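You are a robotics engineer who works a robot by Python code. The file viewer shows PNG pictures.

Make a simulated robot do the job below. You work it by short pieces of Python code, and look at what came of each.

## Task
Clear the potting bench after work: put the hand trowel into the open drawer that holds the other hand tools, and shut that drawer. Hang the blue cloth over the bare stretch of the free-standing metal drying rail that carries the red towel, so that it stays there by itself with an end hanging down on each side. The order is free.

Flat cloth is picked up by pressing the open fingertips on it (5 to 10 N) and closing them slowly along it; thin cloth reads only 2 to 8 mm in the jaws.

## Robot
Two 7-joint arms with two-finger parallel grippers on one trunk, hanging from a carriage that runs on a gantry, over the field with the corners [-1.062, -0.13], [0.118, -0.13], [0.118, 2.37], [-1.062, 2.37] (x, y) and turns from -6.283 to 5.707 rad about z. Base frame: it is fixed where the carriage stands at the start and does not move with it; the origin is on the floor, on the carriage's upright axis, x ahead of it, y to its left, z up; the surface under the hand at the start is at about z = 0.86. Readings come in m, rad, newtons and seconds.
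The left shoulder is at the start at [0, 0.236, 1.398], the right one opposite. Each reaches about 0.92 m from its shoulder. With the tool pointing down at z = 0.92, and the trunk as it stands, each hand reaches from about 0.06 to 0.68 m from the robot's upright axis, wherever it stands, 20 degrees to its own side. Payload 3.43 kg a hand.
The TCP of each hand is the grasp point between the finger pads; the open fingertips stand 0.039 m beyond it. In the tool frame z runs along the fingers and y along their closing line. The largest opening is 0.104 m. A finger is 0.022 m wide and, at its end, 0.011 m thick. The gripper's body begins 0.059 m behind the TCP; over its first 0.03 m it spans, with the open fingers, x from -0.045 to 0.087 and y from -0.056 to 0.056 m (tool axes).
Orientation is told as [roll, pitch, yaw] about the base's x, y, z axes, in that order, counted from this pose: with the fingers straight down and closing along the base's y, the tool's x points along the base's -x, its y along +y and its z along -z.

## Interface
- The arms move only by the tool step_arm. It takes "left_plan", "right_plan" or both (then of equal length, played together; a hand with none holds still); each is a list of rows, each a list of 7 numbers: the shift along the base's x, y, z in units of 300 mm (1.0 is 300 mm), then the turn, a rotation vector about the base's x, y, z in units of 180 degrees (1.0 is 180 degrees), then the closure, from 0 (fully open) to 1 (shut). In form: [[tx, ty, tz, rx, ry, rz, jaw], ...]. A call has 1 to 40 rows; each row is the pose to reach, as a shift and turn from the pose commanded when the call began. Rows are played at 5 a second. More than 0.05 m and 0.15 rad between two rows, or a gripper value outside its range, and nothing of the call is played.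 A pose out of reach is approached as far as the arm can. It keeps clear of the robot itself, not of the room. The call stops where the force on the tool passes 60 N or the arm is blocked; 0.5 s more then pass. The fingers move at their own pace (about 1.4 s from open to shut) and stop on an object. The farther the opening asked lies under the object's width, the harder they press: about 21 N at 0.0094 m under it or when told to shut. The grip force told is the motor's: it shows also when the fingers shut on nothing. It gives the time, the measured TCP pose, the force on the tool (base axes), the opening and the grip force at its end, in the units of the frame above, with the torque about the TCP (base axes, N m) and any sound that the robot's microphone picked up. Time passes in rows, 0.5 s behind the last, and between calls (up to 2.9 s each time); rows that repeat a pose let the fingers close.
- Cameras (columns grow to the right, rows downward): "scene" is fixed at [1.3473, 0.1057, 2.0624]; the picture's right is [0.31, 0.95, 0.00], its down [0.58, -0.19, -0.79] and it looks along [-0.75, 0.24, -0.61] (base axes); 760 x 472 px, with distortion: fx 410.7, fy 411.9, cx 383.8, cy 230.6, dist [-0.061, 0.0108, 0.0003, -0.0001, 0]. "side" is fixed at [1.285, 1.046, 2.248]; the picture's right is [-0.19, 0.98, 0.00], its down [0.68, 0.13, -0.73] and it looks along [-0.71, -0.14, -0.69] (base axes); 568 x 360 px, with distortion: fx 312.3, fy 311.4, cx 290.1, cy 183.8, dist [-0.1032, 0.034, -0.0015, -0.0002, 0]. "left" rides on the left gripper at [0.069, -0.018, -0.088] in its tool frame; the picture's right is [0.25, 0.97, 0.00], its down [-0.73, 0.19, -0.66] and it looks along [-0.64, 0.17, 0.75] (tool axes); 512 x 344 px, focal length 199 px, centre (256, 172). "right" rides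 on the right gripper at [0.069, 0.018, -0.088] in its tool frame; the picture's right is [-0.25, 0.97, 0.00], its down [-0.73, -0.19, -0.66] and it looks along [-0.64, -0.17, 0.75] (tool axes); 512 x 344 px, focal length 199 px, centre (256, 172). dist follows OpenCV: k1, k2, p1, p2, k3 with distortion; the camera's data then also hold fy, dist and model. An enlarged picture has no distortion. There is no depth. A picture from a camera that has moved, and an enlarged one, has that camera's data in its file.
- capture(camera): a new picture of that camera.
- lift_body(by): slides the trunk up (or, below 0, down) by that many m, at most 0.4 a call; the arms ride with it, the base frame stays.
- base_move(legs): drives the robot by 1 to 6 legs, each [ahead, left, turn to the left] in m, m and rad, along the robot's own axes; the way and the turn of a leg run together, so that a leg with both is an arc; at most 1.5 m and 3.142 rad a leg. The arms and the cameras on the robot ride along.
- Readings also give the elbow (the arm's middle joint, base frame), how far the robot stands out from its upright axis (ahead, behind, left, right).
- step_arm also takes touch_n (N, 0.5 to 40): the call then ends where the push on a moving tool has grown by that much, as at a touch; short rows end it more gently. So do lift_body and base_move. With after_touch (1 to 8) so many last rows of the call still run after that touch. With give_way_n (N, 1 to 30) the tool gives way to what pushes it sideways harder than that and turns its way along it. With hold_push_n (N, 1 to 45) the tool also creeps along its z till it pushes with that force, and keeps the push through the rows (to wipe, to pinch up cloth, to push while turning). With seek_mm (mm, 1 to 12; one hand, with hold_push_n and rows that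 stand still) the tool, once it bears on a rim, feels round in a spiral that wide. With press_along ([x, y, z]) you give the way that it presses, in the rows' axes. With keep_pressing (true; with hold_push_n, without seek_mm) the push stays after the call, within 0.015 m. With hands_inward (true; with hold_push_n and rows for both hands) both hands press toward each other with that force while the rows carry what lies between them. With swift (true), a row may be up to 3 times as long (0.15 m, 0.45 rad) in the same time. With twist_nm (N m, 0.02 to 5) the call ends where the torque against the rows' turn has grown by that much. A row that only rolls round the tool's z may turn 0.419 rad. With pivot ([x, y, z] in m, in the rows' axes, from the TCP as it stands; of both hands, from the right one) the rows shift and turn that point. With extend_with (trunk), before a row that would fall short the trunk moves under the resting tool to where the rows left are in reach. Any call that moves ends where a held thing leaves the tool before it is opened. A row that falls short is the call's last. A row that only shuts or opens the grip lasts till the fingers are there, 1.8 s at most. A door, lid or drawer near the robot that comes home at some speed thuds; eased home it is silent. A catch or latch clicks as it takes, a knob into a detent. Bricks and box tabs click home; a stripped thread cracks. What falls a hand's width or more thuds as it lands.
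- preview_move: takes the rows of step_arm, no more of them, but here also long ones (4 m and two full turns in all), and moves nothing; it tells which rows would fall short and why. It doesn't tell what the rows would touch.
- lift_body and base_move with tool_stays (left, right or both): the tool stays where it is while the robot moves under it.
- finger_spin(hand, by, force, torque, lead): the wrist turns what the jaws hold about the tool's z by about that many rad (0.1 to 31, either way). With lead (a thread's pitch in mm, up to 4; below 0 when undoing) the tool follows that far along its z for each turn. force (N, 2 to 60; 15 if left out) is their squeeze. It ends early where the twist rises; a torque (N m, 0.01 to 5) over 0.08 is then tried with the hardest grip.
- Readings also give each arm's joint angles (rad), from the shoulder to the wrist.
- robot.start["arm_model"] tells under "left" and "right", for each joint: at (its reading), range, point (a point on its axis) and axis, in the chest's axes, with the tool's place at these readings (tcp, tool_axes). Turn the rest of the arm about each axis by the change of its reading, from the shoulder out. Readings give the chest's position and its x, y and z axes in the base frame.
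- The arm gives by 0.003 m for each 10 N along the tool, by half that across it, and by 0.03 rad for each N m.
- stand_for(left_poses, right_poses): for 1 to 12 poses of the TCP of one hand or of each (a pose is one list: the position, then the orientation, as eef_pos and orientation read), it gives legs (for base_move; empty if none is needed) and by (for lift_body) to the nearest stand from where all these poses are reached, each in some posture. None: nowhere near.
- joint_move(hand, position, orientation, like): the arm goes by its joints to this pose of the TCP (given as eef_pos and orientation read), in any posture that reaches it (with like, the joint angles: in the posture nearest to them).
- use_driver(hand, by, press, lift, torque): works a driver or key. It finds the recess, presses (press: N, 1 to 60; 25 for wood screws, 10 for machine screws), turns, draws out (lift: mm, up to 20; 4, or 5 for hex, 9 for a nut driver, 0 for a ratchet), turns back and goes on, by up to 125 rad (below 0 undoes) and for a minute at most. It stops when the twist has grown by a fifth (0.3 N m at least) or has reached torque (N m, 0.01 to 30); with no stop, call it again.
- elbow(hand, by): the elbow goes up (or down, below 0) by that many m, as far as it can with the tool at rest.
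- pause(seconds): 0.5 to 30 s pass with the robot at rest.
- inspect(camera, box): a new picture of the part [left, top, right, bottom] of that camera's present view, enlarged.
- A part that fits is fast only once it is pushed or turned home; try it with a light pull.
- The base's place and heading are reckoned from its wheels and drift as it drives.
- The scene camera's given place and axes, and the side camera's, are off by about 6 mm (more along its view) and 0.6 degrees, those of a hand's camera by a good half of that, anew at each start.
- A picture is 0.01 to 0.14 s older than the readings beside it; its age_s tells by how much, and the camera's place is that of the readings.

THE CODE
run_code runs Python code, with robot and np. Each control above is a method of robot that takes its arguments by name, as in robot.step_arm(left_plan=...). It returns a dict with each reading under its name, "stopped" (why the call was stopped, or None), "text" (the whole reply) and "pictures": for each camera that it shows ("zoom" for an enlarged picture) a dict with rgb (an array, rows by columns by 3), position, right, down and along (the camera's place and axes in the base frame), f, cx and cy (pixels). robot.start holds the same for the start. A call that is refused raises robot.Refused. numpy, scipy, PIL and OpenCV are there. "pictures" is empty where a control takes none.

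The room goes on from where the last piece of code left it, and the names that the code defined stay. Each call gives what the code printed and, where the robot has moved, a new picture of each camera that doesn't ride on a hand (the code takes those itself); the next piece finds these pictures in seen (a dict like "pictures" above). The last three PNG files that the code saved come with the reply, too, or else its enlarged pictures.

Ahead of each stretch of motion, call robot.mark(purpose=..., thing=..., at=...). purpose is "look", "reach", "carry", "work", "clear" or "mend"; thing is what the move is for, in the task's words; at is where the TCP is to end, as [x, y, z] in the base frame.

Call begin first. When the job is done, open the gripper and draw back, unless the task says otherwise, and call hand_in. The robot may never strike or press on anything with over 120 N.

Request:
begin()

```text
The code runs in /workdir/runs/start0.
t: 0.0
left_eef_pos: [0.2993, 0.3706, 1.1275]
left_orientation: [0.001, -0.002, 0.0]
left_force: [-0.1, 0.1, 0.0]
left_moment: [-0.02, 0.02, -0.01]
left_gripper_width: 0.1043
left_gripper_force: 0.0
left_joint angles: [0.419, -1.037, 1.599, 1.499, 1.847, 2.861, 1.428]
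left_elbow: [-0.0196, 0.2277, 1.2001]
right_eef_pos: [0.293, -0.3102, 1.0441]
right_orientation: [-0.002, -0.001, 0.0]
right_force: [-0.7, 0.5, -0.4]
right_moment: [-0.02, 0.04, 0.01]
right_gripper_width: 0.1043
right_gripper_force: 0.1
right_joint angles: [0.25, -0.894, 1.08, 1.785, 2.077, 2.601, 1.827]
right_elbow: [-0.0571, -0.2194, 1.1444]
trunk travel left (down, up): [-0.411, 0.229]
robot x, y, heading: [0.0002, 0.0008, 0.002]
stands out: [0.354, 0.214, 0.436, 0.377]
chest position: [0.0001, 0.0, 1.3978]
chest axes: [[1.0, 0.0, 0.0], [0.0, 1.0, 0.0], [0.0, 0.0, 1.0]]
at 0 s; pictures: scene, side
```

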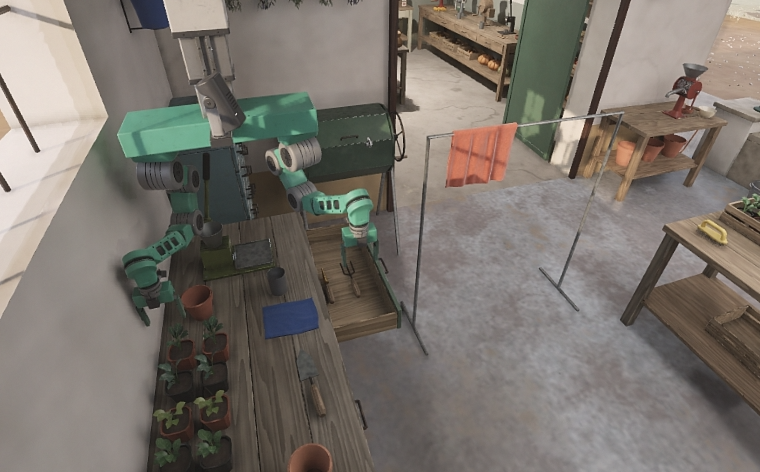

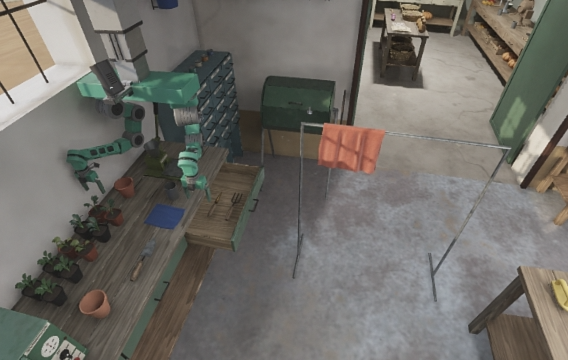

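```python
from PIL import Image
import cv2, json
print(robot.start.keys())
print(json.dumps(robot.start['arm_model'],default=lambda o:np.array(o).tolist())[:3000])
for k,p in robot.start['pictures'].items():
    print(k,{a:b for a,b in p.items() if a!='rgb'})
def sv(p,name,s=1):
    im=Image.fromarray(p['rgb'])
    if s!=1: im=im.resize((int(im.width*s),int(im.height*s)),Image.LANCZOS)
    im.save(name)
z1=robot.inspect(camera='scene',box=[230,210,430,440])['pictures']['zoom']
z2=robot.inspect(camera='side',box=[110,140,290,300])['pictures']['zoom']
print({a:b for a,b in z1.items() if a!='rgb'},z1['rgb'].shape)
print({a:b for a,b in z2.items() if a!='rgb'},z2['rgb'].shape)
sv(z1,'z1.png');sv(z2,'z2.png')
```

```text
dict_keys(['stopped', 'text', 't', 'left_eef_pos', 'left_orientation', 'left_force', 'left_moment', 'left_gripper_width', 'left_gripper_force', 'left_joint angles', 'left_elbow', 'right_eef_pos', 'right_orientation', 'right_force', 'right_moment', 'right_gripper_width', 'right_gripper_force', 'right_joint angles', 'right_elbow', 'trunk travel left (down, up)', 'robot x, y, heading', 'stands out', 'chest position', 'chest axes', 'pictures', 'arm_model'])
{"left": {"at": [0.41958, -1.03673, 1.5989, 1.49854, 1.84708, 2.8599, 1.42768], "range": [[-1.8675, 1.8675], [-1.15192, 2.16421], [-0.45379, 1.65806], [0.03491, 2.56563], [-2.86234, 2.86234], [-2.86234, 2.86234], [-3.00197, 3.00197]], "point": [[0.0, 0.2359, 0.1028], [0.0, 0.2359, 0.0], [-0.1271, 0.1792, -0.0823], [-0.0194, 0.2273, -0.1991], [0.0938, 0.2778, -0.1755], [0.3002, 0.3698, -0.055], [0.3002, 0.3698, -0.125]], "axis": [[0.0, 0.0, 1.0], [0.4073, -0.9133, 0.0], [0.4073, -0.9133, 0.0], [0.4073, -0.9133, 0.0], [-0.8059, -0.3594, -0.4705], [-0.8573, -0.1237, 0.4998], [-0.0005, -0.0001, 1.0]], "slides": [false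, false, false, false, false, false, false], "tcp": [0.3003, 0.3698, -0.2695], "tool_axes": [[-1.0, -0.0001, -0.0005], [-0.0001, 1.0, 0.0001], [0.0005, 0.0001, -1.0]]}, "right": {"at": [0.24993, -0.89308, 1.08123, 1.78582, 2.07764, 2.59967, 1.82788], "range": [[-1.8675, 1.8675], [-1.15192, 2.16421], [-0.45379, 1.65806], [0.03491, 2.56563], [-2.86234, 2.86234], [-2.86234, 2.86234], [-3.00197, 3.00197]], "point": [[0.0, -0.2359, 0.1028], [0.0, -0.2359, 0.0], [-0.122, -0.2047, -0.1014], [-0.057, -0.2213, -0.2532], [0.0646, -0.2524, -0.2404], [0.2929, -0.3107, -0.14], [0.2929, -0.3107, -0.21]], "axis": [[0.0, 0.0, -1.0], [-0.2474, -0.9689, 0.0], [-0.2474, -0.9689, 0.0], [-0.2474, -0.9689, 0.0], [0.8913, -0.2276, 0.3923], [0.8375, 0.22, -0.5002], [0.0, -0.0001, -1.0]], "slides": [false, false, false, false, false, false, false], "tcp": [0.2929, -0.3107, -0.3545], "tool_axes": [[-1.0, 0.0001, 0.0], [0.0001, 1.0, -0.0001], [0.0, -0.0001, -1.0]]}}
scene {'position': array([1.3473, 0.1057, 2.0624]), 'right': array([0.3059, 0.9521, 0.    ]), 'down': array([ 0.5837, -0.1876, -0.79  ]), 'along': array([-0.7521,  0.2417, -0.6131]), 'f': 410.7, 'cx': 383.8, 'cy': 230.6, 'fy': 411.9, 'dist': array([-0.061 ,  0.0108,  0.0003, -0.0001,  0.    ]), 'model': 'radial', 'age_s': 0.062}
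right {'position': array([ 0.2238, -0.2926,  1.1318]), 'right': array([ 0.253 ,  0.9675, -0.0017]), 'down': array([ 0.7296, -0.1896,  0.657 ]), 'along': array([ 0.6354, -0.1675, -0.7539]), 'f': 198.9, 'cx': 256.0, 'cy': 172.0, 'age_s': 0.018}
left {'position': array([0.2309, 0.3522, 1.2157]), 'right': array([-0.2534,  0.9674,  0.    ]), 'down': array([0.7291, 0.191 , 0.6573]), 'along': array([ 0.6358,  0.1666, -0.7536]), 'f': 198.9, 'cx': 256.0, 'cy': 172.0, 'age_s': 0.034}
side {'position': array([1.285, 1.046, 2.248]), 'right': array([-0.1873,  0.9823,  0.    ]), 'down': array([ 0.6753,  0.1287, -0.7262]), 'along': array([-0.7134, -0.136 , -0.6874]), 'f': 312.3, 'cx': 290.1, 'cy': 183.8, 'fy': 311.4, 'dist': array([-0.1032,  0.034 , -0.0015, -0.0002,  0.    ]), 'model': 'radial', 'age_s': 0.057}
{'position': array([1.3473, 0.1057, 2.0624]), 'right': array([0.3059, 0.9521, 0.    ]), 'down': array([ 0.5837, -0.1876, -0.79  ]), 'along': array([-0.7521,  0.2417, -0.6131]), 'f': 827.9, 'cx': 491.3, 'cy': 41.7, 'age_s': 0.062} (473, 760, 3)
{'position': array([1.285, 1.046, 2.248]), 'right': array([-0.1873,  0.9823,  0.    ]), 'down': array([ 0.6753,  0.1287, -0.7262]), 'along': array([-0.7134, -0.136 , -0.6874]), 'f': 665.9, 'cx': 485.1, 'cy': 96.5, 'age_s': 0.057} (357, 568, 3)
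at 0 s; pictures: z1.png, z2.png
```

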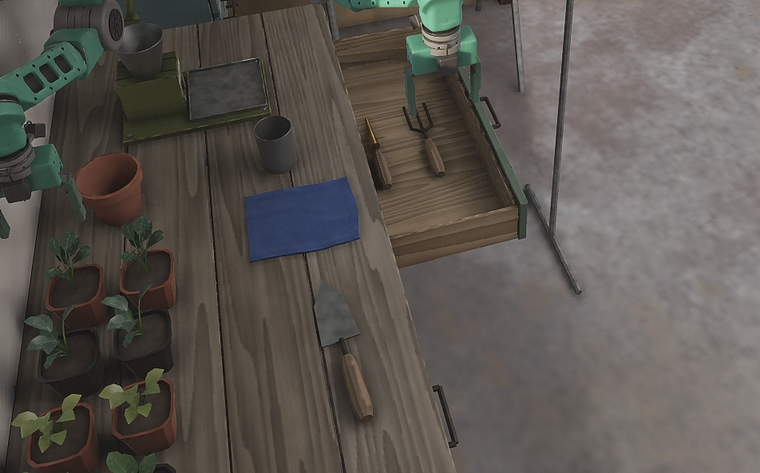

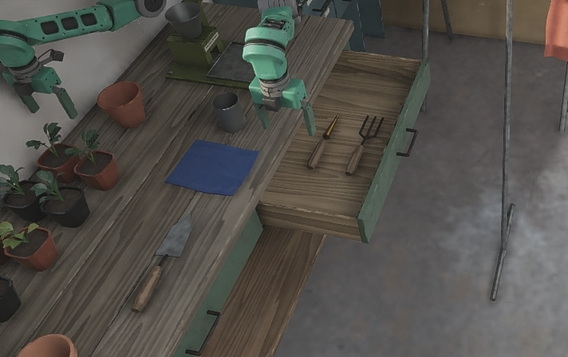

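```python
np.set_printoptions(precision=4,suppress=True)
def ray(p,u,v):
    if 'dist' in p and p['dist'] is not None:
        K=np.array([[p['f'],0,p['cx']],[0,p.get('fy',p['f']),p['cy']],[0,0,1.]])
        x,y=cv2.undistortPoints(np.array([[[u,v]]],float),K,np.array(p['dist'],float))[0,0]
    else:
        x=(u-p['cx'])/p['f'];y=(v-p['cy'])/p.get('fy',p['f'])
    d=x*np.array(p['right'])+y*np.array(p['down'])+np.array(p['along'])
    return np.array(p['position'],float),d/np.linalg.norm(d)
def onz(p,u,v,z):
    o,d=ray(p,u,v);return o+d*(z-o[2])/d[2]
def tri(*obs):
    A=np.zeros((3,3));b=np.zeros(3);R=[]
    for p,u,v in obs:
        o,d=ray(p,u,v);M=np.eye(3)-np.outer(d,d);A+=M;b+=M@o;R.append((o,M))
    X=np.linalg.solve(A,b)
    return X,[round(float(np.linalg.norm(M@(X-o))),4) for o,M in R]
def proj(p,X):
    d=np.array(X,float)-p['position'];x=d@p['right']/(d@p['along']);y=d@p['down']/(d@p['along'])
    if 'dist' in p:
        k1,k2,p1,p2,k3=p['dist'];r2=x*x+y*y;s=1+k1*r2+k2*r2*r2+k3*r2**3
        x,y=x*s+2*p1*x*y+p2*(r2+2*x*x),y*s+p1*(r2+2*y*y)+2*p2*x*y
    return np.array([p['cx']+p['f']*x,p['cy']+p.get('fy',p['f'])*y])
def zoom(cam,box,name=None):
    p=robot.inspect(camera=cam,box=box)['pictures']['zoom']
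    if name: sv(p,name)
    return p
S0=robot.start['pictures']
for n,a,b in [('cloth1',(246,196),(197,140)),('cloth2',(347,178),(258,152)),('cloth3',(359,238),(234,196)),('cloth4',(250,261),(165,181)),('trowel tip',(325,279),(190,212)),('trowel end',(367,418),(137,310)),
  ('drawer front near top',(524,204),(362,220)),('drawer front near bot',(524,238),(367,242)),('foot',(579,292),(494,299)),('foot2',(527,186),(513,205))]:
    print(n,*tri((z1,*a),(z2,*b)))
sv(S0['left'],'l.png',2)
za=zoom('scene',[255,290,345,425],'za.png')
zb=zoom('side',[120,195,200,285],'zb.png')
```

```text
cloth1 [ 0.1549 -0.0171  0.8315] [0.0031, 0.0031]
cloth2 [0.17   0.1792 0.8353] [0.0044, 0.0044]
cloth3 [0.3179 0.1751 0.8229] [0.0026, 0.0026]
cloth4 [ 0.3169 -0.023   0.8358] [0.0049, 0.0049]
trowel tip [0.4034 0.1002 0.8431] [0.0043, 0.0043]
trowel end [0.6805 0.1223 0.8492] [0.0018, 0.0018]
drawer front near top [0.287  0.516  0.7631] [0.0015, 0.0015]
drawer front near bot [0.2886 0.5174 0.6592] [0.0032, 0.0032]
foot [-0.0313  0.8301 -0.0967] [0.0016, 0.0016]
foot2 [-0.5022  0.8302 -0.1126] [0.0028, 0.0028]
at 0 s; pictures: l.png, za.png, zb.png
```

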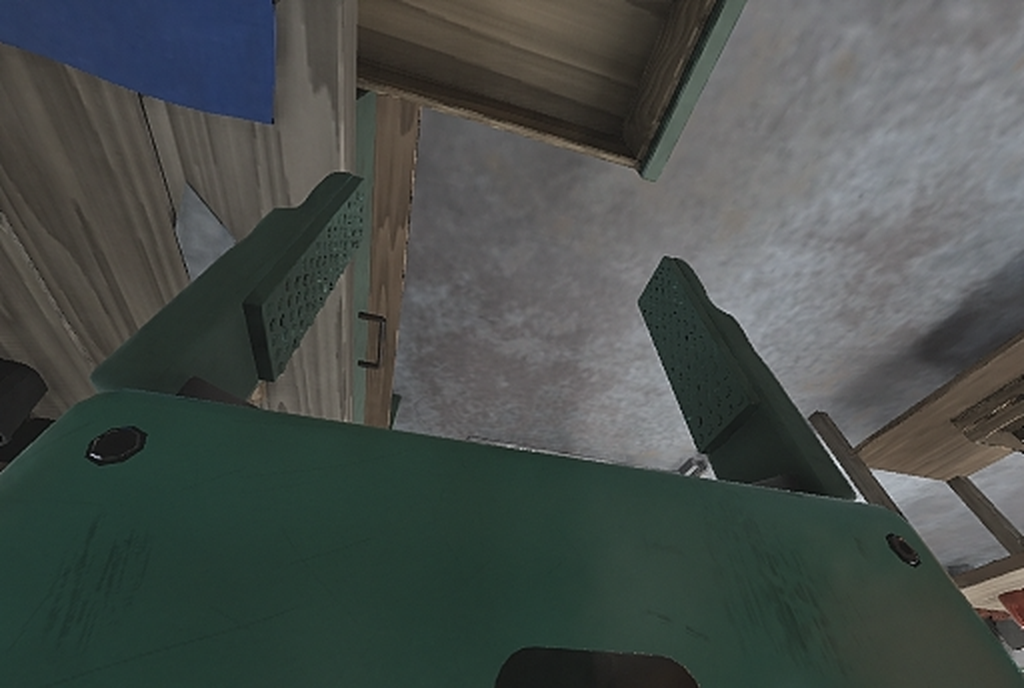

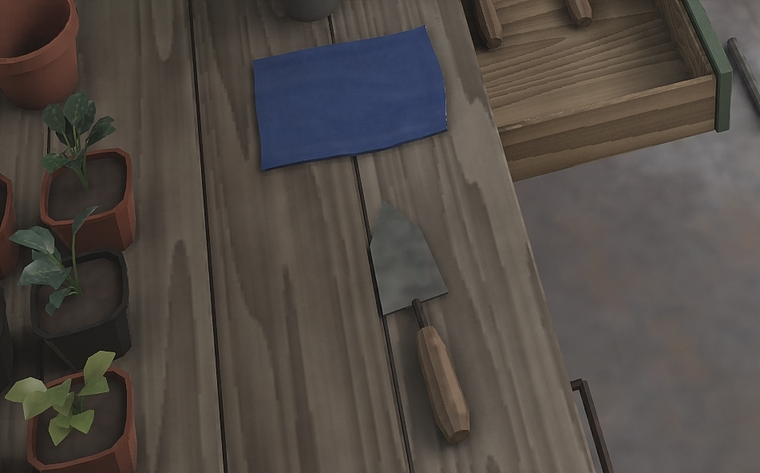

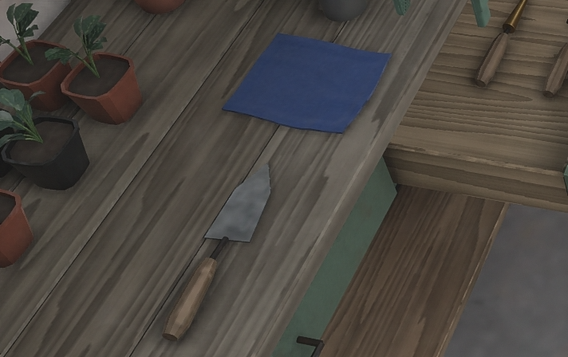

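```python
for h in ['left','right']:
    P=np.array(robot.start[h+'_eef_pos'])
    for c in ['scene','side']:
        print(h,c,proj(S0[c],P))
zc=zoom('scene',[325,225,395,280],'zc.png')
zd=zoom('side',[170,170,225,205]);sv(zd,'zd.png',1.5)
sv(S0['right'],'r.png',2)
for h,p in (('left',zc),('left',zd)):
    P=np.array(robot.start[h+'_eef_pos'])
    for s in (-1,1): print(proj(p,P+[0,s*0.0575,-0.039]))
```

```text
left scene [364.1055 252.8908]
left side [195.4686 195.8033]
right scene [163.9869 312.5869]
right side [ 89.9948 188.7837]
[282.2434 340.4147]
[552.4852 282.7467]
[175.3175 300.6312]
[388.146 331.455]
at 0 s; pictures: zc.png, zd.png, r.png
```

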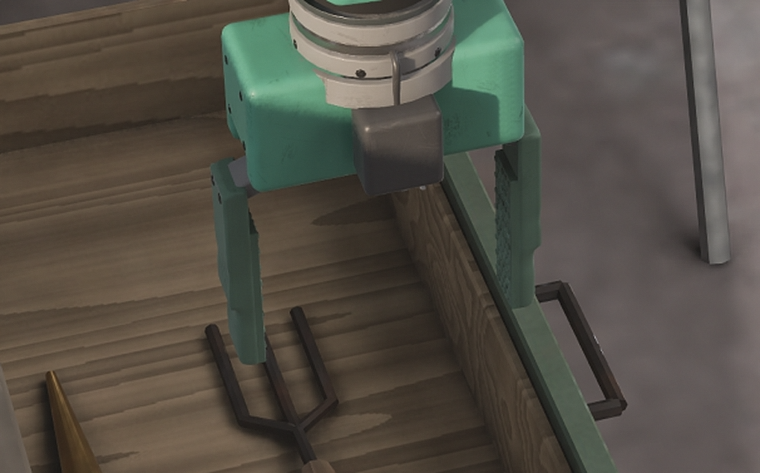

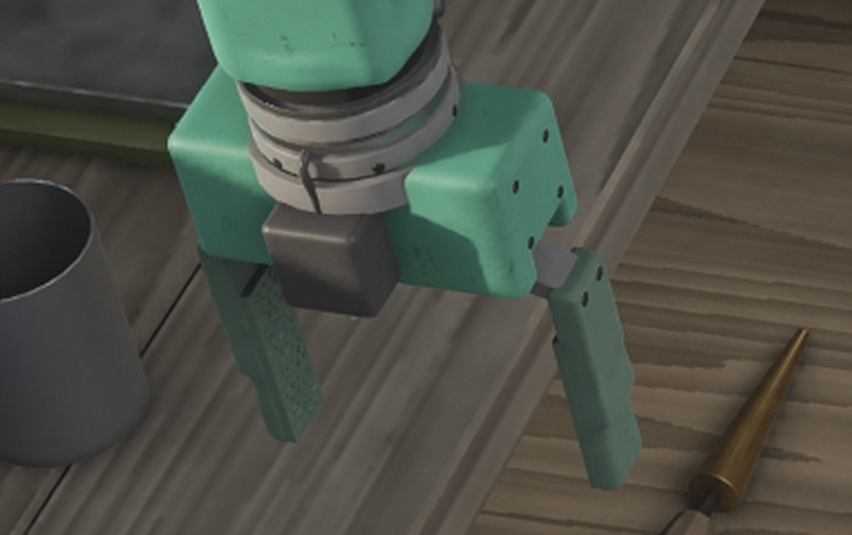

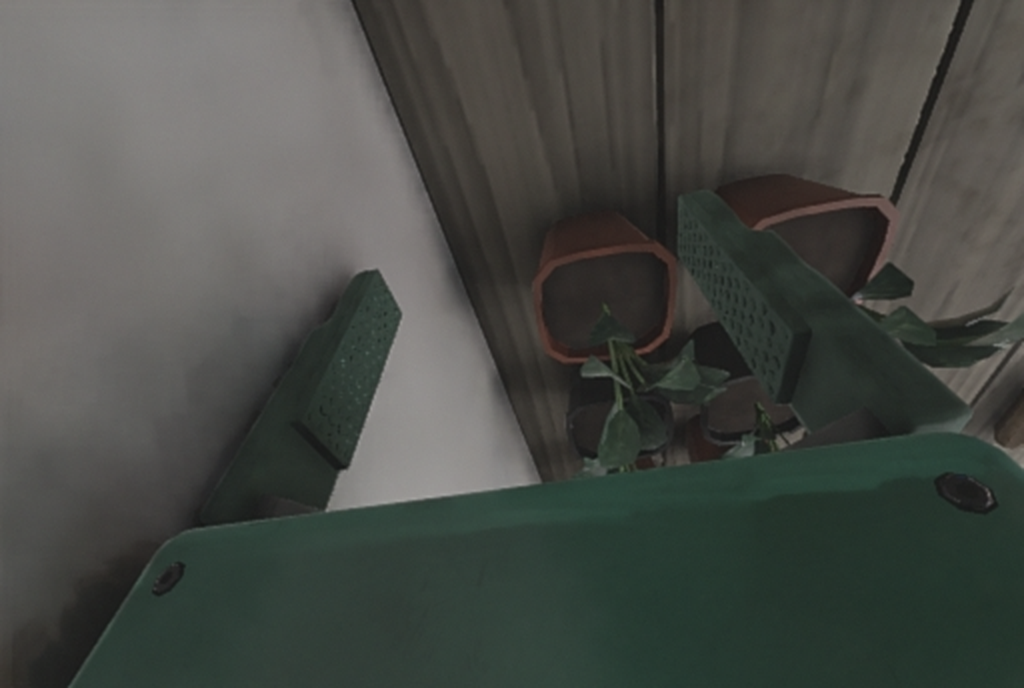

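```python
ze=zoom('scene',[125,280,195,335],'ze.png')
zf=zoom('side',[65,165,120,200]);sv(zf,'zf.png',1.5)
for h,p in (('right',ze),('right',zf)):
    P=np.array(robot.start[h+'_eef_pos'])
    for s in (-1,1): print(proj(p,P+[0,s*0.0575,-0.039]))
```

```text
[290.9022 378.0691]
[606.8031 307.5934]
[206.3628 272.1665]
[376.4225 297.5371]
at 0 s; pictures: ze.png, zf.png
```

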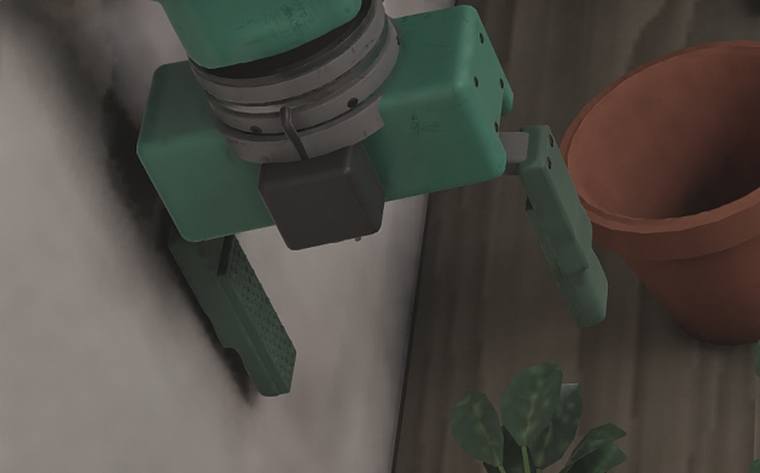

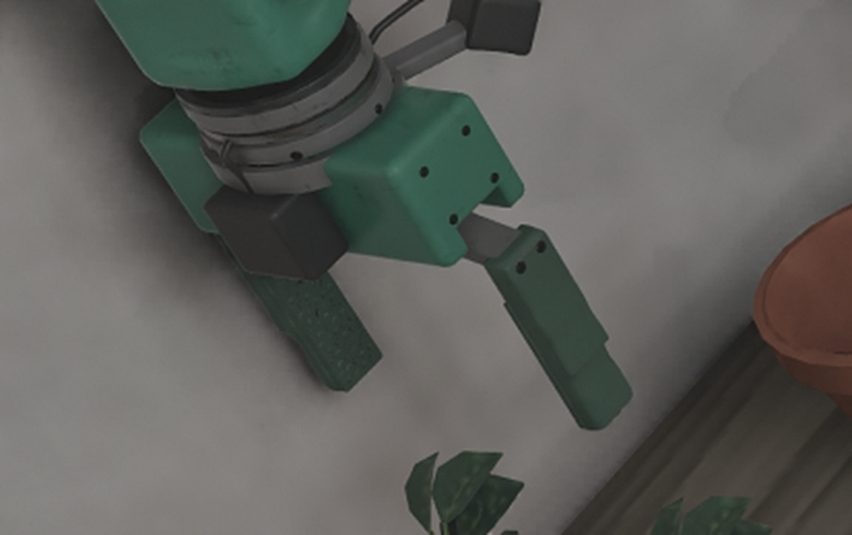

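```python
zg=zoom('scene',[410,90,640,220],'zg.png')
zh=zoom('side',[290,100,520,200]);sv(zh,'zh.png',1.5)
```

```text
at 0 s; pictures: zg.png, zh.png
```

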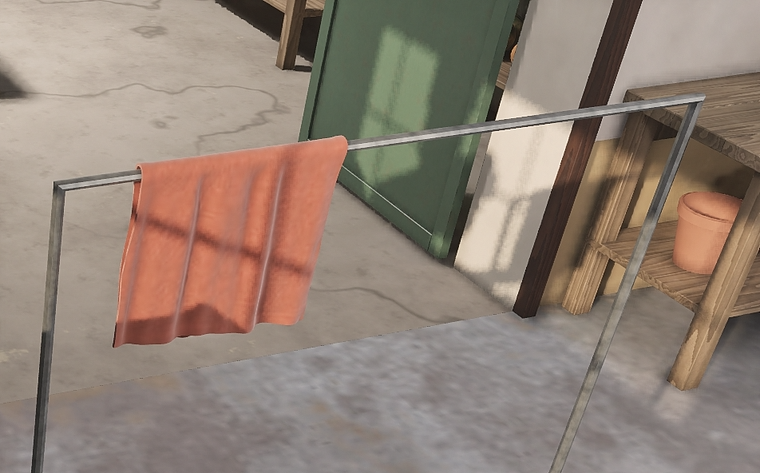

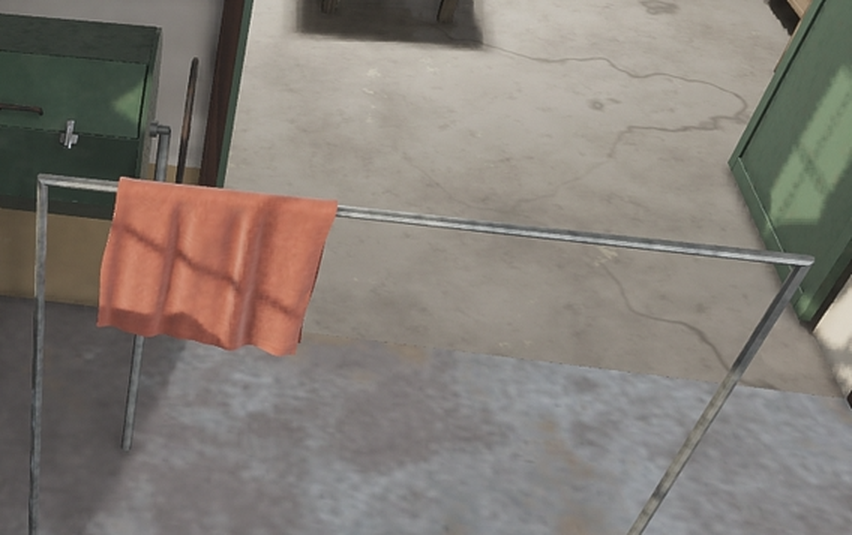

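```python
zi=zoom('scene',[390,250,590,365],'zi.png')
zj=zoom('side',[280,220,450,315]);sv(zj,'zj.png',1.5)
```

```text
at 0 s; pictures: zi.png, zj.png
```

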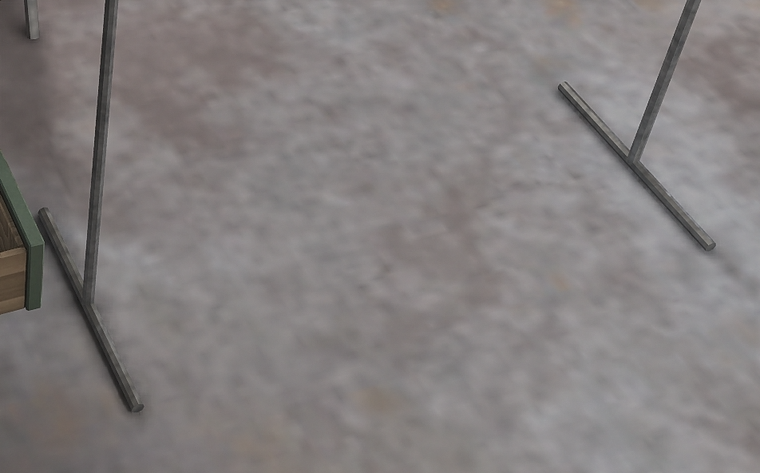

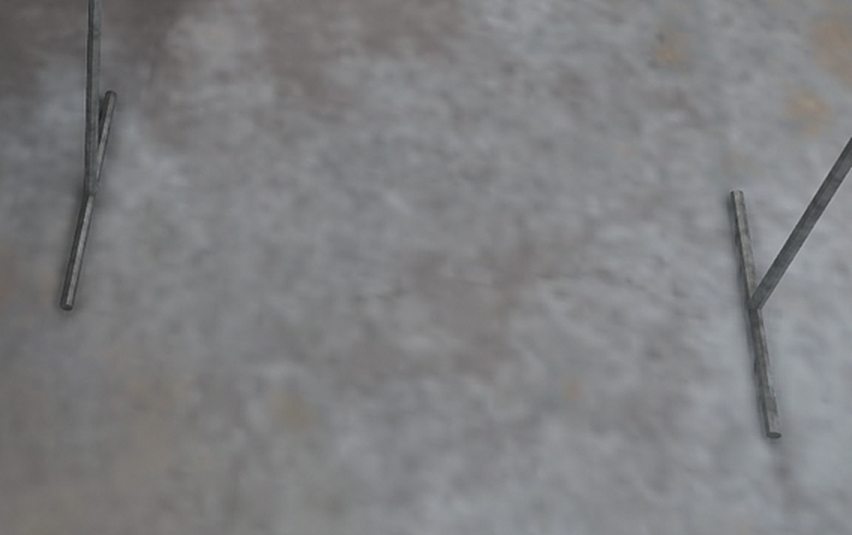

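```python
zk=zoom('scene',[300,220,410,345]);sv(zk,'zk.png',1.5)
zl=zoom('side',[180,160,275,258]);sv(zl,'zl.png',2)
zm=zoom('left',[0,0,384,200]);sv(zm,'zm.png',2)
```

```text
at 0 s; pictures: zk.png, zl.png, zm.png
```

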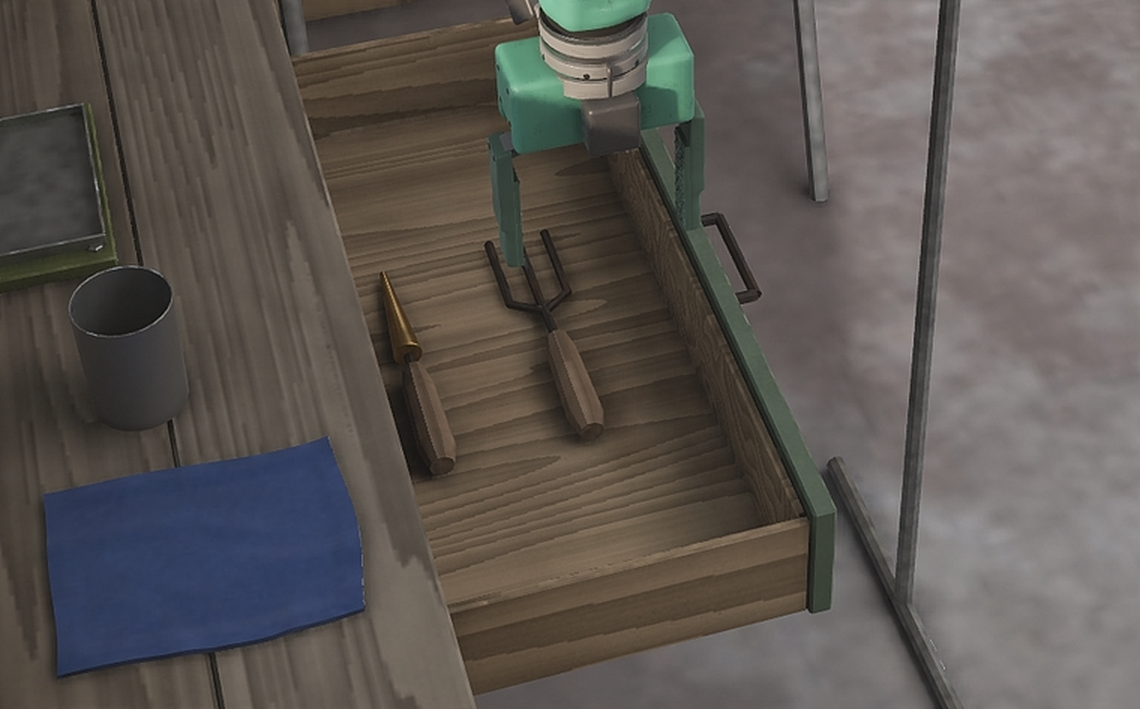

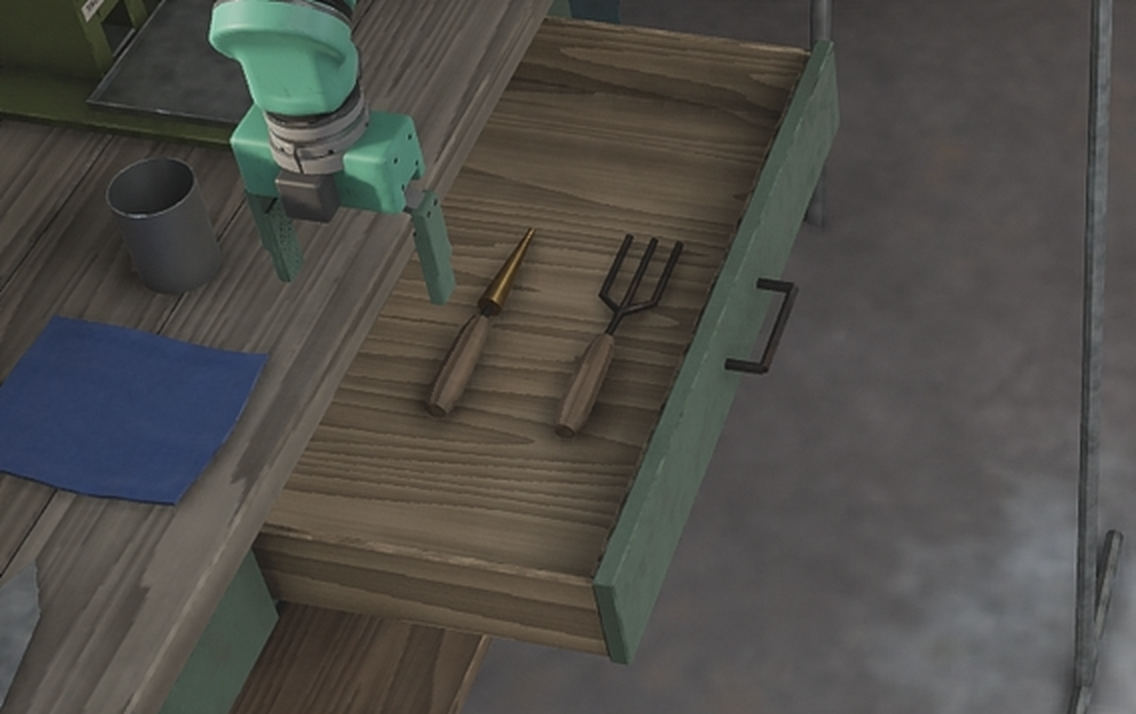

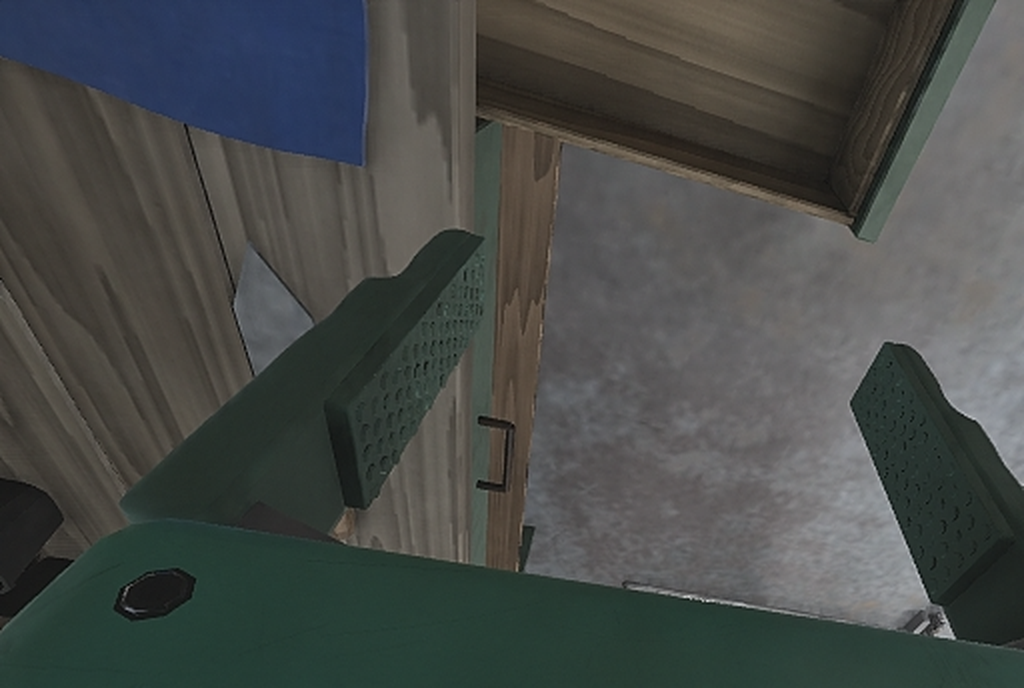

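```python
from scipy.optimize import least_squares
from scipy.spatial.transform import Rotation as Rot
for p in (z1,za,zc,ze,zg,zi,zk,S0['scene']): p['cam']='scene'
for p in (z2,zb,zd,zf,zh,zj,zl,S0['side']): p['cam']='side'
for p in (zm,S0['left']): p['cam']='left'
L=np.array(robot.start['left_eef_pos']);Rr=np.array(robot.start['right_eef_pos'])
def o(p,u,v,s=1): return (p,u/s,v/s)
pts={
'lf1':[o(zc,252,363),o(zd,283,441,1.5)],
'lf2':[o(zc,520,306),o(zd,604,489,1.5)],
'rf1':[o(ze,277,394),o(zf,337,390,1.5)],
'rf2':[o(ze,592,325),o(zf,590,429,1.5)],
'c1':[o(za,253,60),o(zb,278,33)],
'c2':[o(za,425,26),o(zb,392,54),o(zk,329,436,1.5),o(zl,268,353,2)],
'c3':[o(za,447,130),o(zb,343,132),o(zm,364,165,2)],
'c4':[o(za,262,169),o(zb,222,109)],
'ttip':[o(za,386,200),o(zb,269,162),o(zm,249,243,2)],
'tb1':[o(za,384,315),o(zb,204,237)],
'tb2':[o(za,447,292),o(zb,249,241)],
'tend':[o(za,459,436),o(zb,171,337)],
'thead':[o(za,427,330),o(zb,209,261)],
'dtop':[o(zk,836,512,1.5),o(zl,611,589,2),o(zm,875,241,2)],
'dbot':[o(zk,830,609,1.5),o(zl,627,663,2)],
'dh1':[o(zk,718,217,1.5),o(zl,792,287,2)],
'dh2':[o(zk,756,294,1.5),o(zl,764,368,2)],
'dibtip':[o(zk,383,272,1.5),o(zl,532,229,2)],
'dibend':[o(zk,442,466,1.5),o(zl,437,410,2)],
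'forkend':[o(zk,592,432,1.5),o(zl,566,431,2)],
'fork1':[o(zk,488,243,1.5),o(zl,630,236,2)],
'fork3':[o(zk,544,232,1.5),o(zl,680,243,2)],
'ft1':[o(zi,137,408),o(zj,66,307,1.5)],
'ft2':[o(zi,43,211),o(zj,111,94,1.5)],
'ft3':[o(zi,711,247),o(zj,774,435,1.5)],
'ft4':[o(zi,562,86),o(zj,737,193,1.5)],
'rail1':[o(zg,59,186),o(zh,43,180,1.5)],
'rail2':[o(zg,698,98),o(zh,807,261,1.5)],
'tow1':[o(zg,139,163),o(zh,121,178,1.5)],
'tow2':[o(zg,345,136),o(zh,337,201,1.5)],
'tow3':[o(zg,113,347),o(zh,97,326,1.5)],
'tow4':[o(zg,299,324),o(zh,296,354,1.5)],
}
known={'lf1':L+[.009,-.0575,-.039],'lf2':L+[.009,.0575,-.039],'rf1':Rr+[.009,-.0575,-.039],'rf2':Rr+[.009,.0575,-.039]}
cams=['scene','side','left']
def corr(p,c):
    q=dict(p);R=Rot.from_rotvec(c[3:]).as_matrix()
    q['position']=np.array(p['position'])+c[:3]
    for k in('right','down','along'): q[k]=R@np.array(p[k])
    return q
names=list(pts)
X0=np.array([tri(*pts[n])[0] for n in names])
def res(x):
    C={c:x[6*i:6*i+6] for i,c in enumerate(cams)};X=dict(zip(names,x[18:].reshape(-1,3)));r=[]
    for c in cams:
        s=.6 if c=='left' else 1
        r+=list(C[c][:3]/(.006*s))+list(C[c][3:]/(.008*s))
    for n in names:
        for p,u,v in pts[n]:
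            r+=list((proj(corr(p,C[p['cam']]),X[n])-[u,v])/max(1.0,p['f']*0.0006))
        if n in known: r+=list((X[n]-known[n])/.002)
        if n.startswith('ft'): r.append((X[n][2]-.011)/.004)
    zc_=np.mean([X[n][2] for n in('c1','c2','c3','c4')])
    r+=[(X[n][2]-zc_)/.002 for n in('c1','c2','c3','c4')]
    r.append((X['rail1'][2]-X['rail2'][2])/.002)
    r+=list(((X['ft1']+X['ft2'])/2-X['rail1'])[:2]/.004)+list(((X['ft3']+X['ft4'])/2-X['rail2'])[:2]/.004)
    return np.array(r)
sol=least_squares(res,np.r_[np.zeros(18),X0.ravel()])
CC={c:sol.x[6*i:6*i+6] for i,c in enumerate(cams)};X=dict(zip(names,sol.x[18:].reshape(-1,3)))
print(sol.cost,CC)
for n in names: print(n,X[n])
```

```text
18.131935984474453 {'scene': array([ 0.0161, -0.004 ,  0.0125,  0.0088,  0.0016, -0.0051]), 'side': array([-0.005 , -0.0019, -0.0073, -0.0014, -0.0039,  0.0089]), 'left': array([ 0.003 ,  0.    ,  0.0006,  0.0003, -0.002 ,  0.0012])}
lf1 [0.3078 0.3117 1.0886]
lf2 [0.3076 0.4268 1.0885]
rf1 [ 0.3014 -0.366   1.0048]
rf2 [ 0.3017 -0.2511  1.005 ]
c1 [ 0.1931 -0.0037  0.8644]
c2 [0.1989 0.1916 0.8641]
c3 [0.3563 0.1875 0.863 ]
c4 [ 0.3505 -0.0079  0.8647]
ttip [0.4253 0.109  0.8618]
tb1 [0.5581 0.0871 0.8641]
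tb2 [0.551  0.149  0.8625]
tend [0.7023 0.1315 0.8722]
thead [0.5966 0.1232 0.879 ]
dtop [0.3315 0.526  0.8122]
dbot [0.3315 0.525  0.7074]
dh1 [-0.0509  0.5607  0.7614]
dh2 [0.0466 0.5621 0.759 ]
dibtip [-0.1144  0.2807  0.72  ]
dibend [0.1217 0.2803 0.7243]
forkend [0.1224 0.4007 0.7243]
fork1 [-0.1261  0.3751  0.7173]
fork3 [-0.1263  0.4252  0.7167]
ft1 [0.0424 0.8195 0.0105]
ft2 [-0.3968  0.8204  0.0113]
ft3 [0.0428 1.9213 0.0106]
ft4 [-0.3979  1.9215  0.0098]
rail1 [-0.1769  0.8194  1.2979]
rail2 [-0.1779  1.9224  1.298 ]
tow1 [-0.1798  0.9405  1.3146]
tow2 [-0.1706  1.2651  1.3185]
tow3 [-0.1605  0.9228  1.0288]
tow4 [-0.182   1.2631  0.9986]
at 0 s; pictures: none, as the robot has not moved
```

```python
def zoom(cam,box,name=None,s=1):
    p=robot.inspect(camera=cam,box=box)['pictures']['zoom']
    if name: sv(p,name,s)
    return corr(p,CC[cam]) if cam in('scene','side') else p
SC=corr(S0['scene'],CC['scene']);SD=corr(S0['side'],CC['side'])
a=zoom('scene',[255,295,325,342],'a.png',1.5)
b=zoom('scene',[150,80,420,290],'b.png',1.5)
c=zoom('side',[120,30,360,190],'c.png',2)
ZK=corr(zk,CC['scene']);ZL=corr(zl,CC['side'])
print('bench edge',onz(ZK,470/1.5,680/1.5,.86),onz(ZK,295/1.5,70/1.5,.86))
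print('drawer far top',onz(ZL,832/2,42/2,.812), 'near wall top',onz(ZL,593/2,578/2,.80),onz(ZK,806/1.5,518/1.5,.80), tri((ZL,593/2,582/2),(ZK,808/1.5,522/1.5)))
```

```text
bench edge [0.4305 0.24   0.86  ] [-0.2333  0.2405  0.86  ]
drawer far top [-0.3349  0.5263  0.812 ] near wall top [0.3178 0.5044 0.8   ] [0.3195 0.508  0.8   ] (array([0.3246, 0.5072, 0.8029]), [0.001, 0.001])
at 0 s; pictures: a.png, b.png, c.png
```

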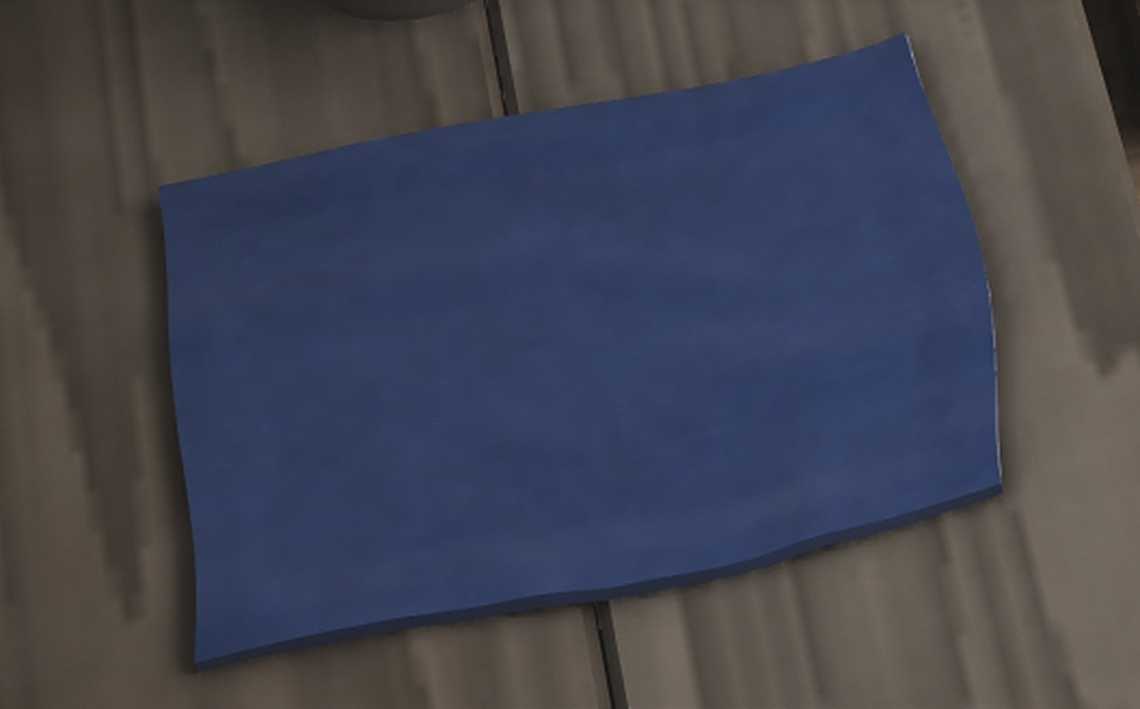

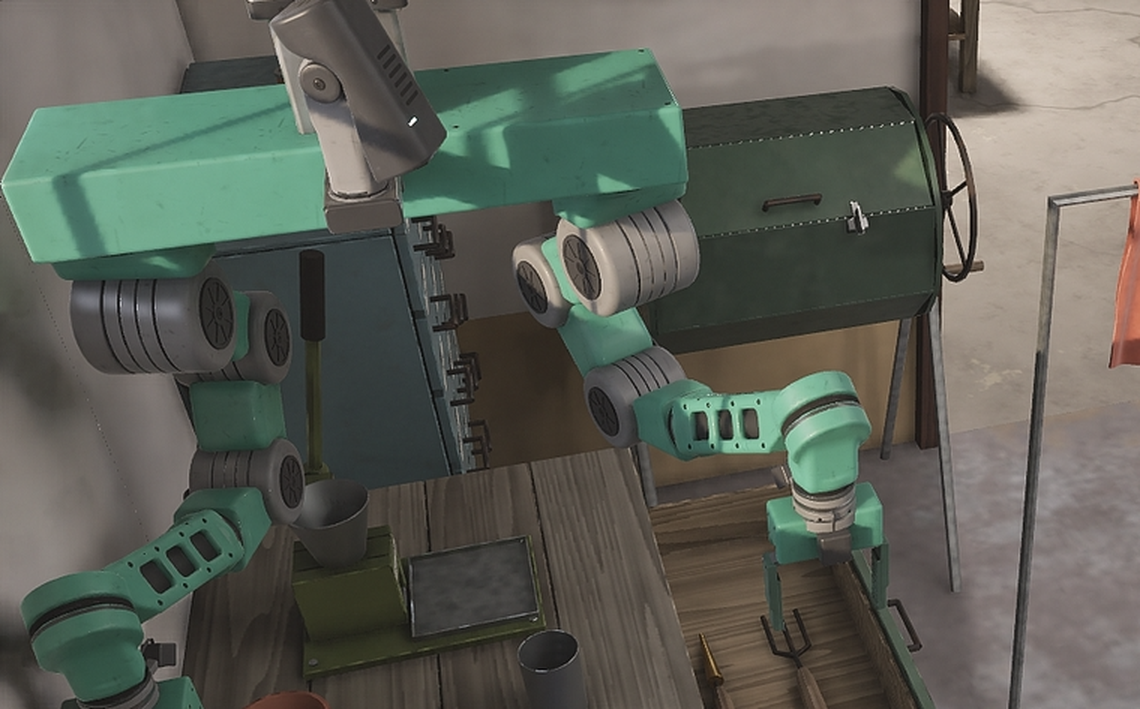

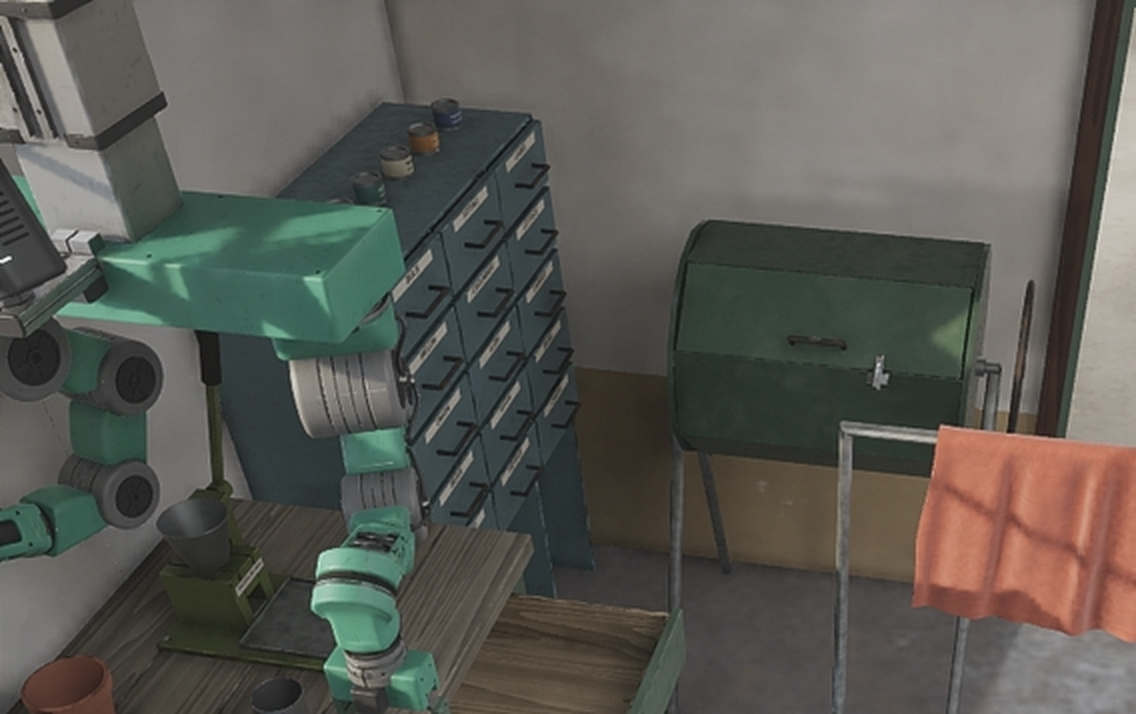

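```python
for n,u,v in [('lever joint',(314,339),(211,382)),('lever base',(316,472),(219,490)),('bowl',(328,500),(193,520)),('drum handle',(792,201),(817,344)),('drum top',(892,87),(988,243)),('drum edge',(915,122),(972,289)),('bench corner',(629,448),(531,536)),('cup',(549,652),(278,695)),('wheel top',(938,115),(1030,282))]:
    print(n,*tri((b,u[0]/1.5,u[1]/1.5),(c,v[0]/2,v[1]/2)))
def onx(p,u,v,x):
    o,d=ray(p,u,v);return o+d*(x-o[0])/d[0]
def ony(p,u,v,y):
    o,d=ray(p,u,v);return o+d*(y-o[1])/d[1]
print('lever top',ony(b,312/1.5,253/1.5,-.17))
AM=robot.start['arm_model']
R0=np.array([[-1,0,0],[0,1,0],[0,0,-1.]])
def fk(h,q):
    m=AM[h];R=np.eye(3);t=np.zeros(3);P=[]
    for i in range(7):
        p=np.array(m['point'][i]);ax=np.array(m['axis'][i]);ax=ax/np.linalg.norm(ax)
        P.append(R@p+t)
        Ri=Rot.from_rotvec(ax*(q[i]-m['at'][i])).as_matrix()
        t=R@(p-Ri@p)+t;R=R@Ri
    return R@np.array(m['tcp'])+t,R@np.array(m['tool_axes']).T@R0.T,np.array(P)
def ik(h,pos,R,q0):
    m=AM[h];lo,hi=np.array(m['range']).T
    def f(q):
        p,Rq,_=fk(h,q);return np.r_[(p-pos)*10,Rot.from_matrix(Rq@R.T).as_rotvec(),.01*(q-q0)]
    s=least_squares(f,np.clip(q0,lo+1e-3,hi-1e-3),bounds=(lo,hi));return s.x,np.linalg.norm(s.fun[:6])
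last=robot.start
cmd={h:[np.array(robot.start[h+'_eef_pos']),Rot.identity(),0.] for h in('left','right')}
def rows_of(h,poses):
    p0,r0,_=cmd[h]
    return [[*map(float,(np.array(p)-p0)/.3),*map(float,(r*r0.inv()).as_rotvec()/np.pi),float(j)] for p,r,j in poses]
E=lambda r,p,y:Rot.from_euler('xyz',[r,p,y])
pv=robot.preview_move(left_plan=rows_of('left',[([.62,.126,1.0],E(0,0,.08),.3),([.632,.126,.903],E(0,0,.08),.3),([.6,.14,.99],E(0,0,.08),.3),([.22,.34,.96],E(0,0,0),.3),([.22,.34,.752],E(0,0,0),.3)]))
print(pv['text'])
print(robot.stand_for(left_poses=[[.632,.126,.903,0,0,.08],[.22,.34,.752,0,0,0]])['text'])
```

```text
lever joint [-0.2347 -0.1334  1.2221] [0.0012, 0.0012]
lever base [-0.2222 -0.1754  1.0358] [0.0009, 0.0009]
bowl [-0.1186 -0.1537  1.0584] [0.0025, 0.0025]
drum handle [-0.9398  0.6406  0.9846] [0.0021, 0.0021]
drum top [-1.2291  0.9271  1.0723] [0.0017, 0.0017]
drum edge [-1.0419  0.9149  1.0692] [0.0002, 0.0002]
bench corner [-0.4227  0.2392  0.8553] [0.0012, 0.0012]
cup [0.1131 0.071  0.9515] [0.0014, 0.0014]
wheel top [-1.2003  1.018   1.0135] [0.0016, 0.0016]
lever top [-0.7066 -0.17    1.1142]
every row is in reach
legs: [[0.1145, 0.0, 0.0]]
by: -0.1
at 0 s; pictures: scene, side
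```

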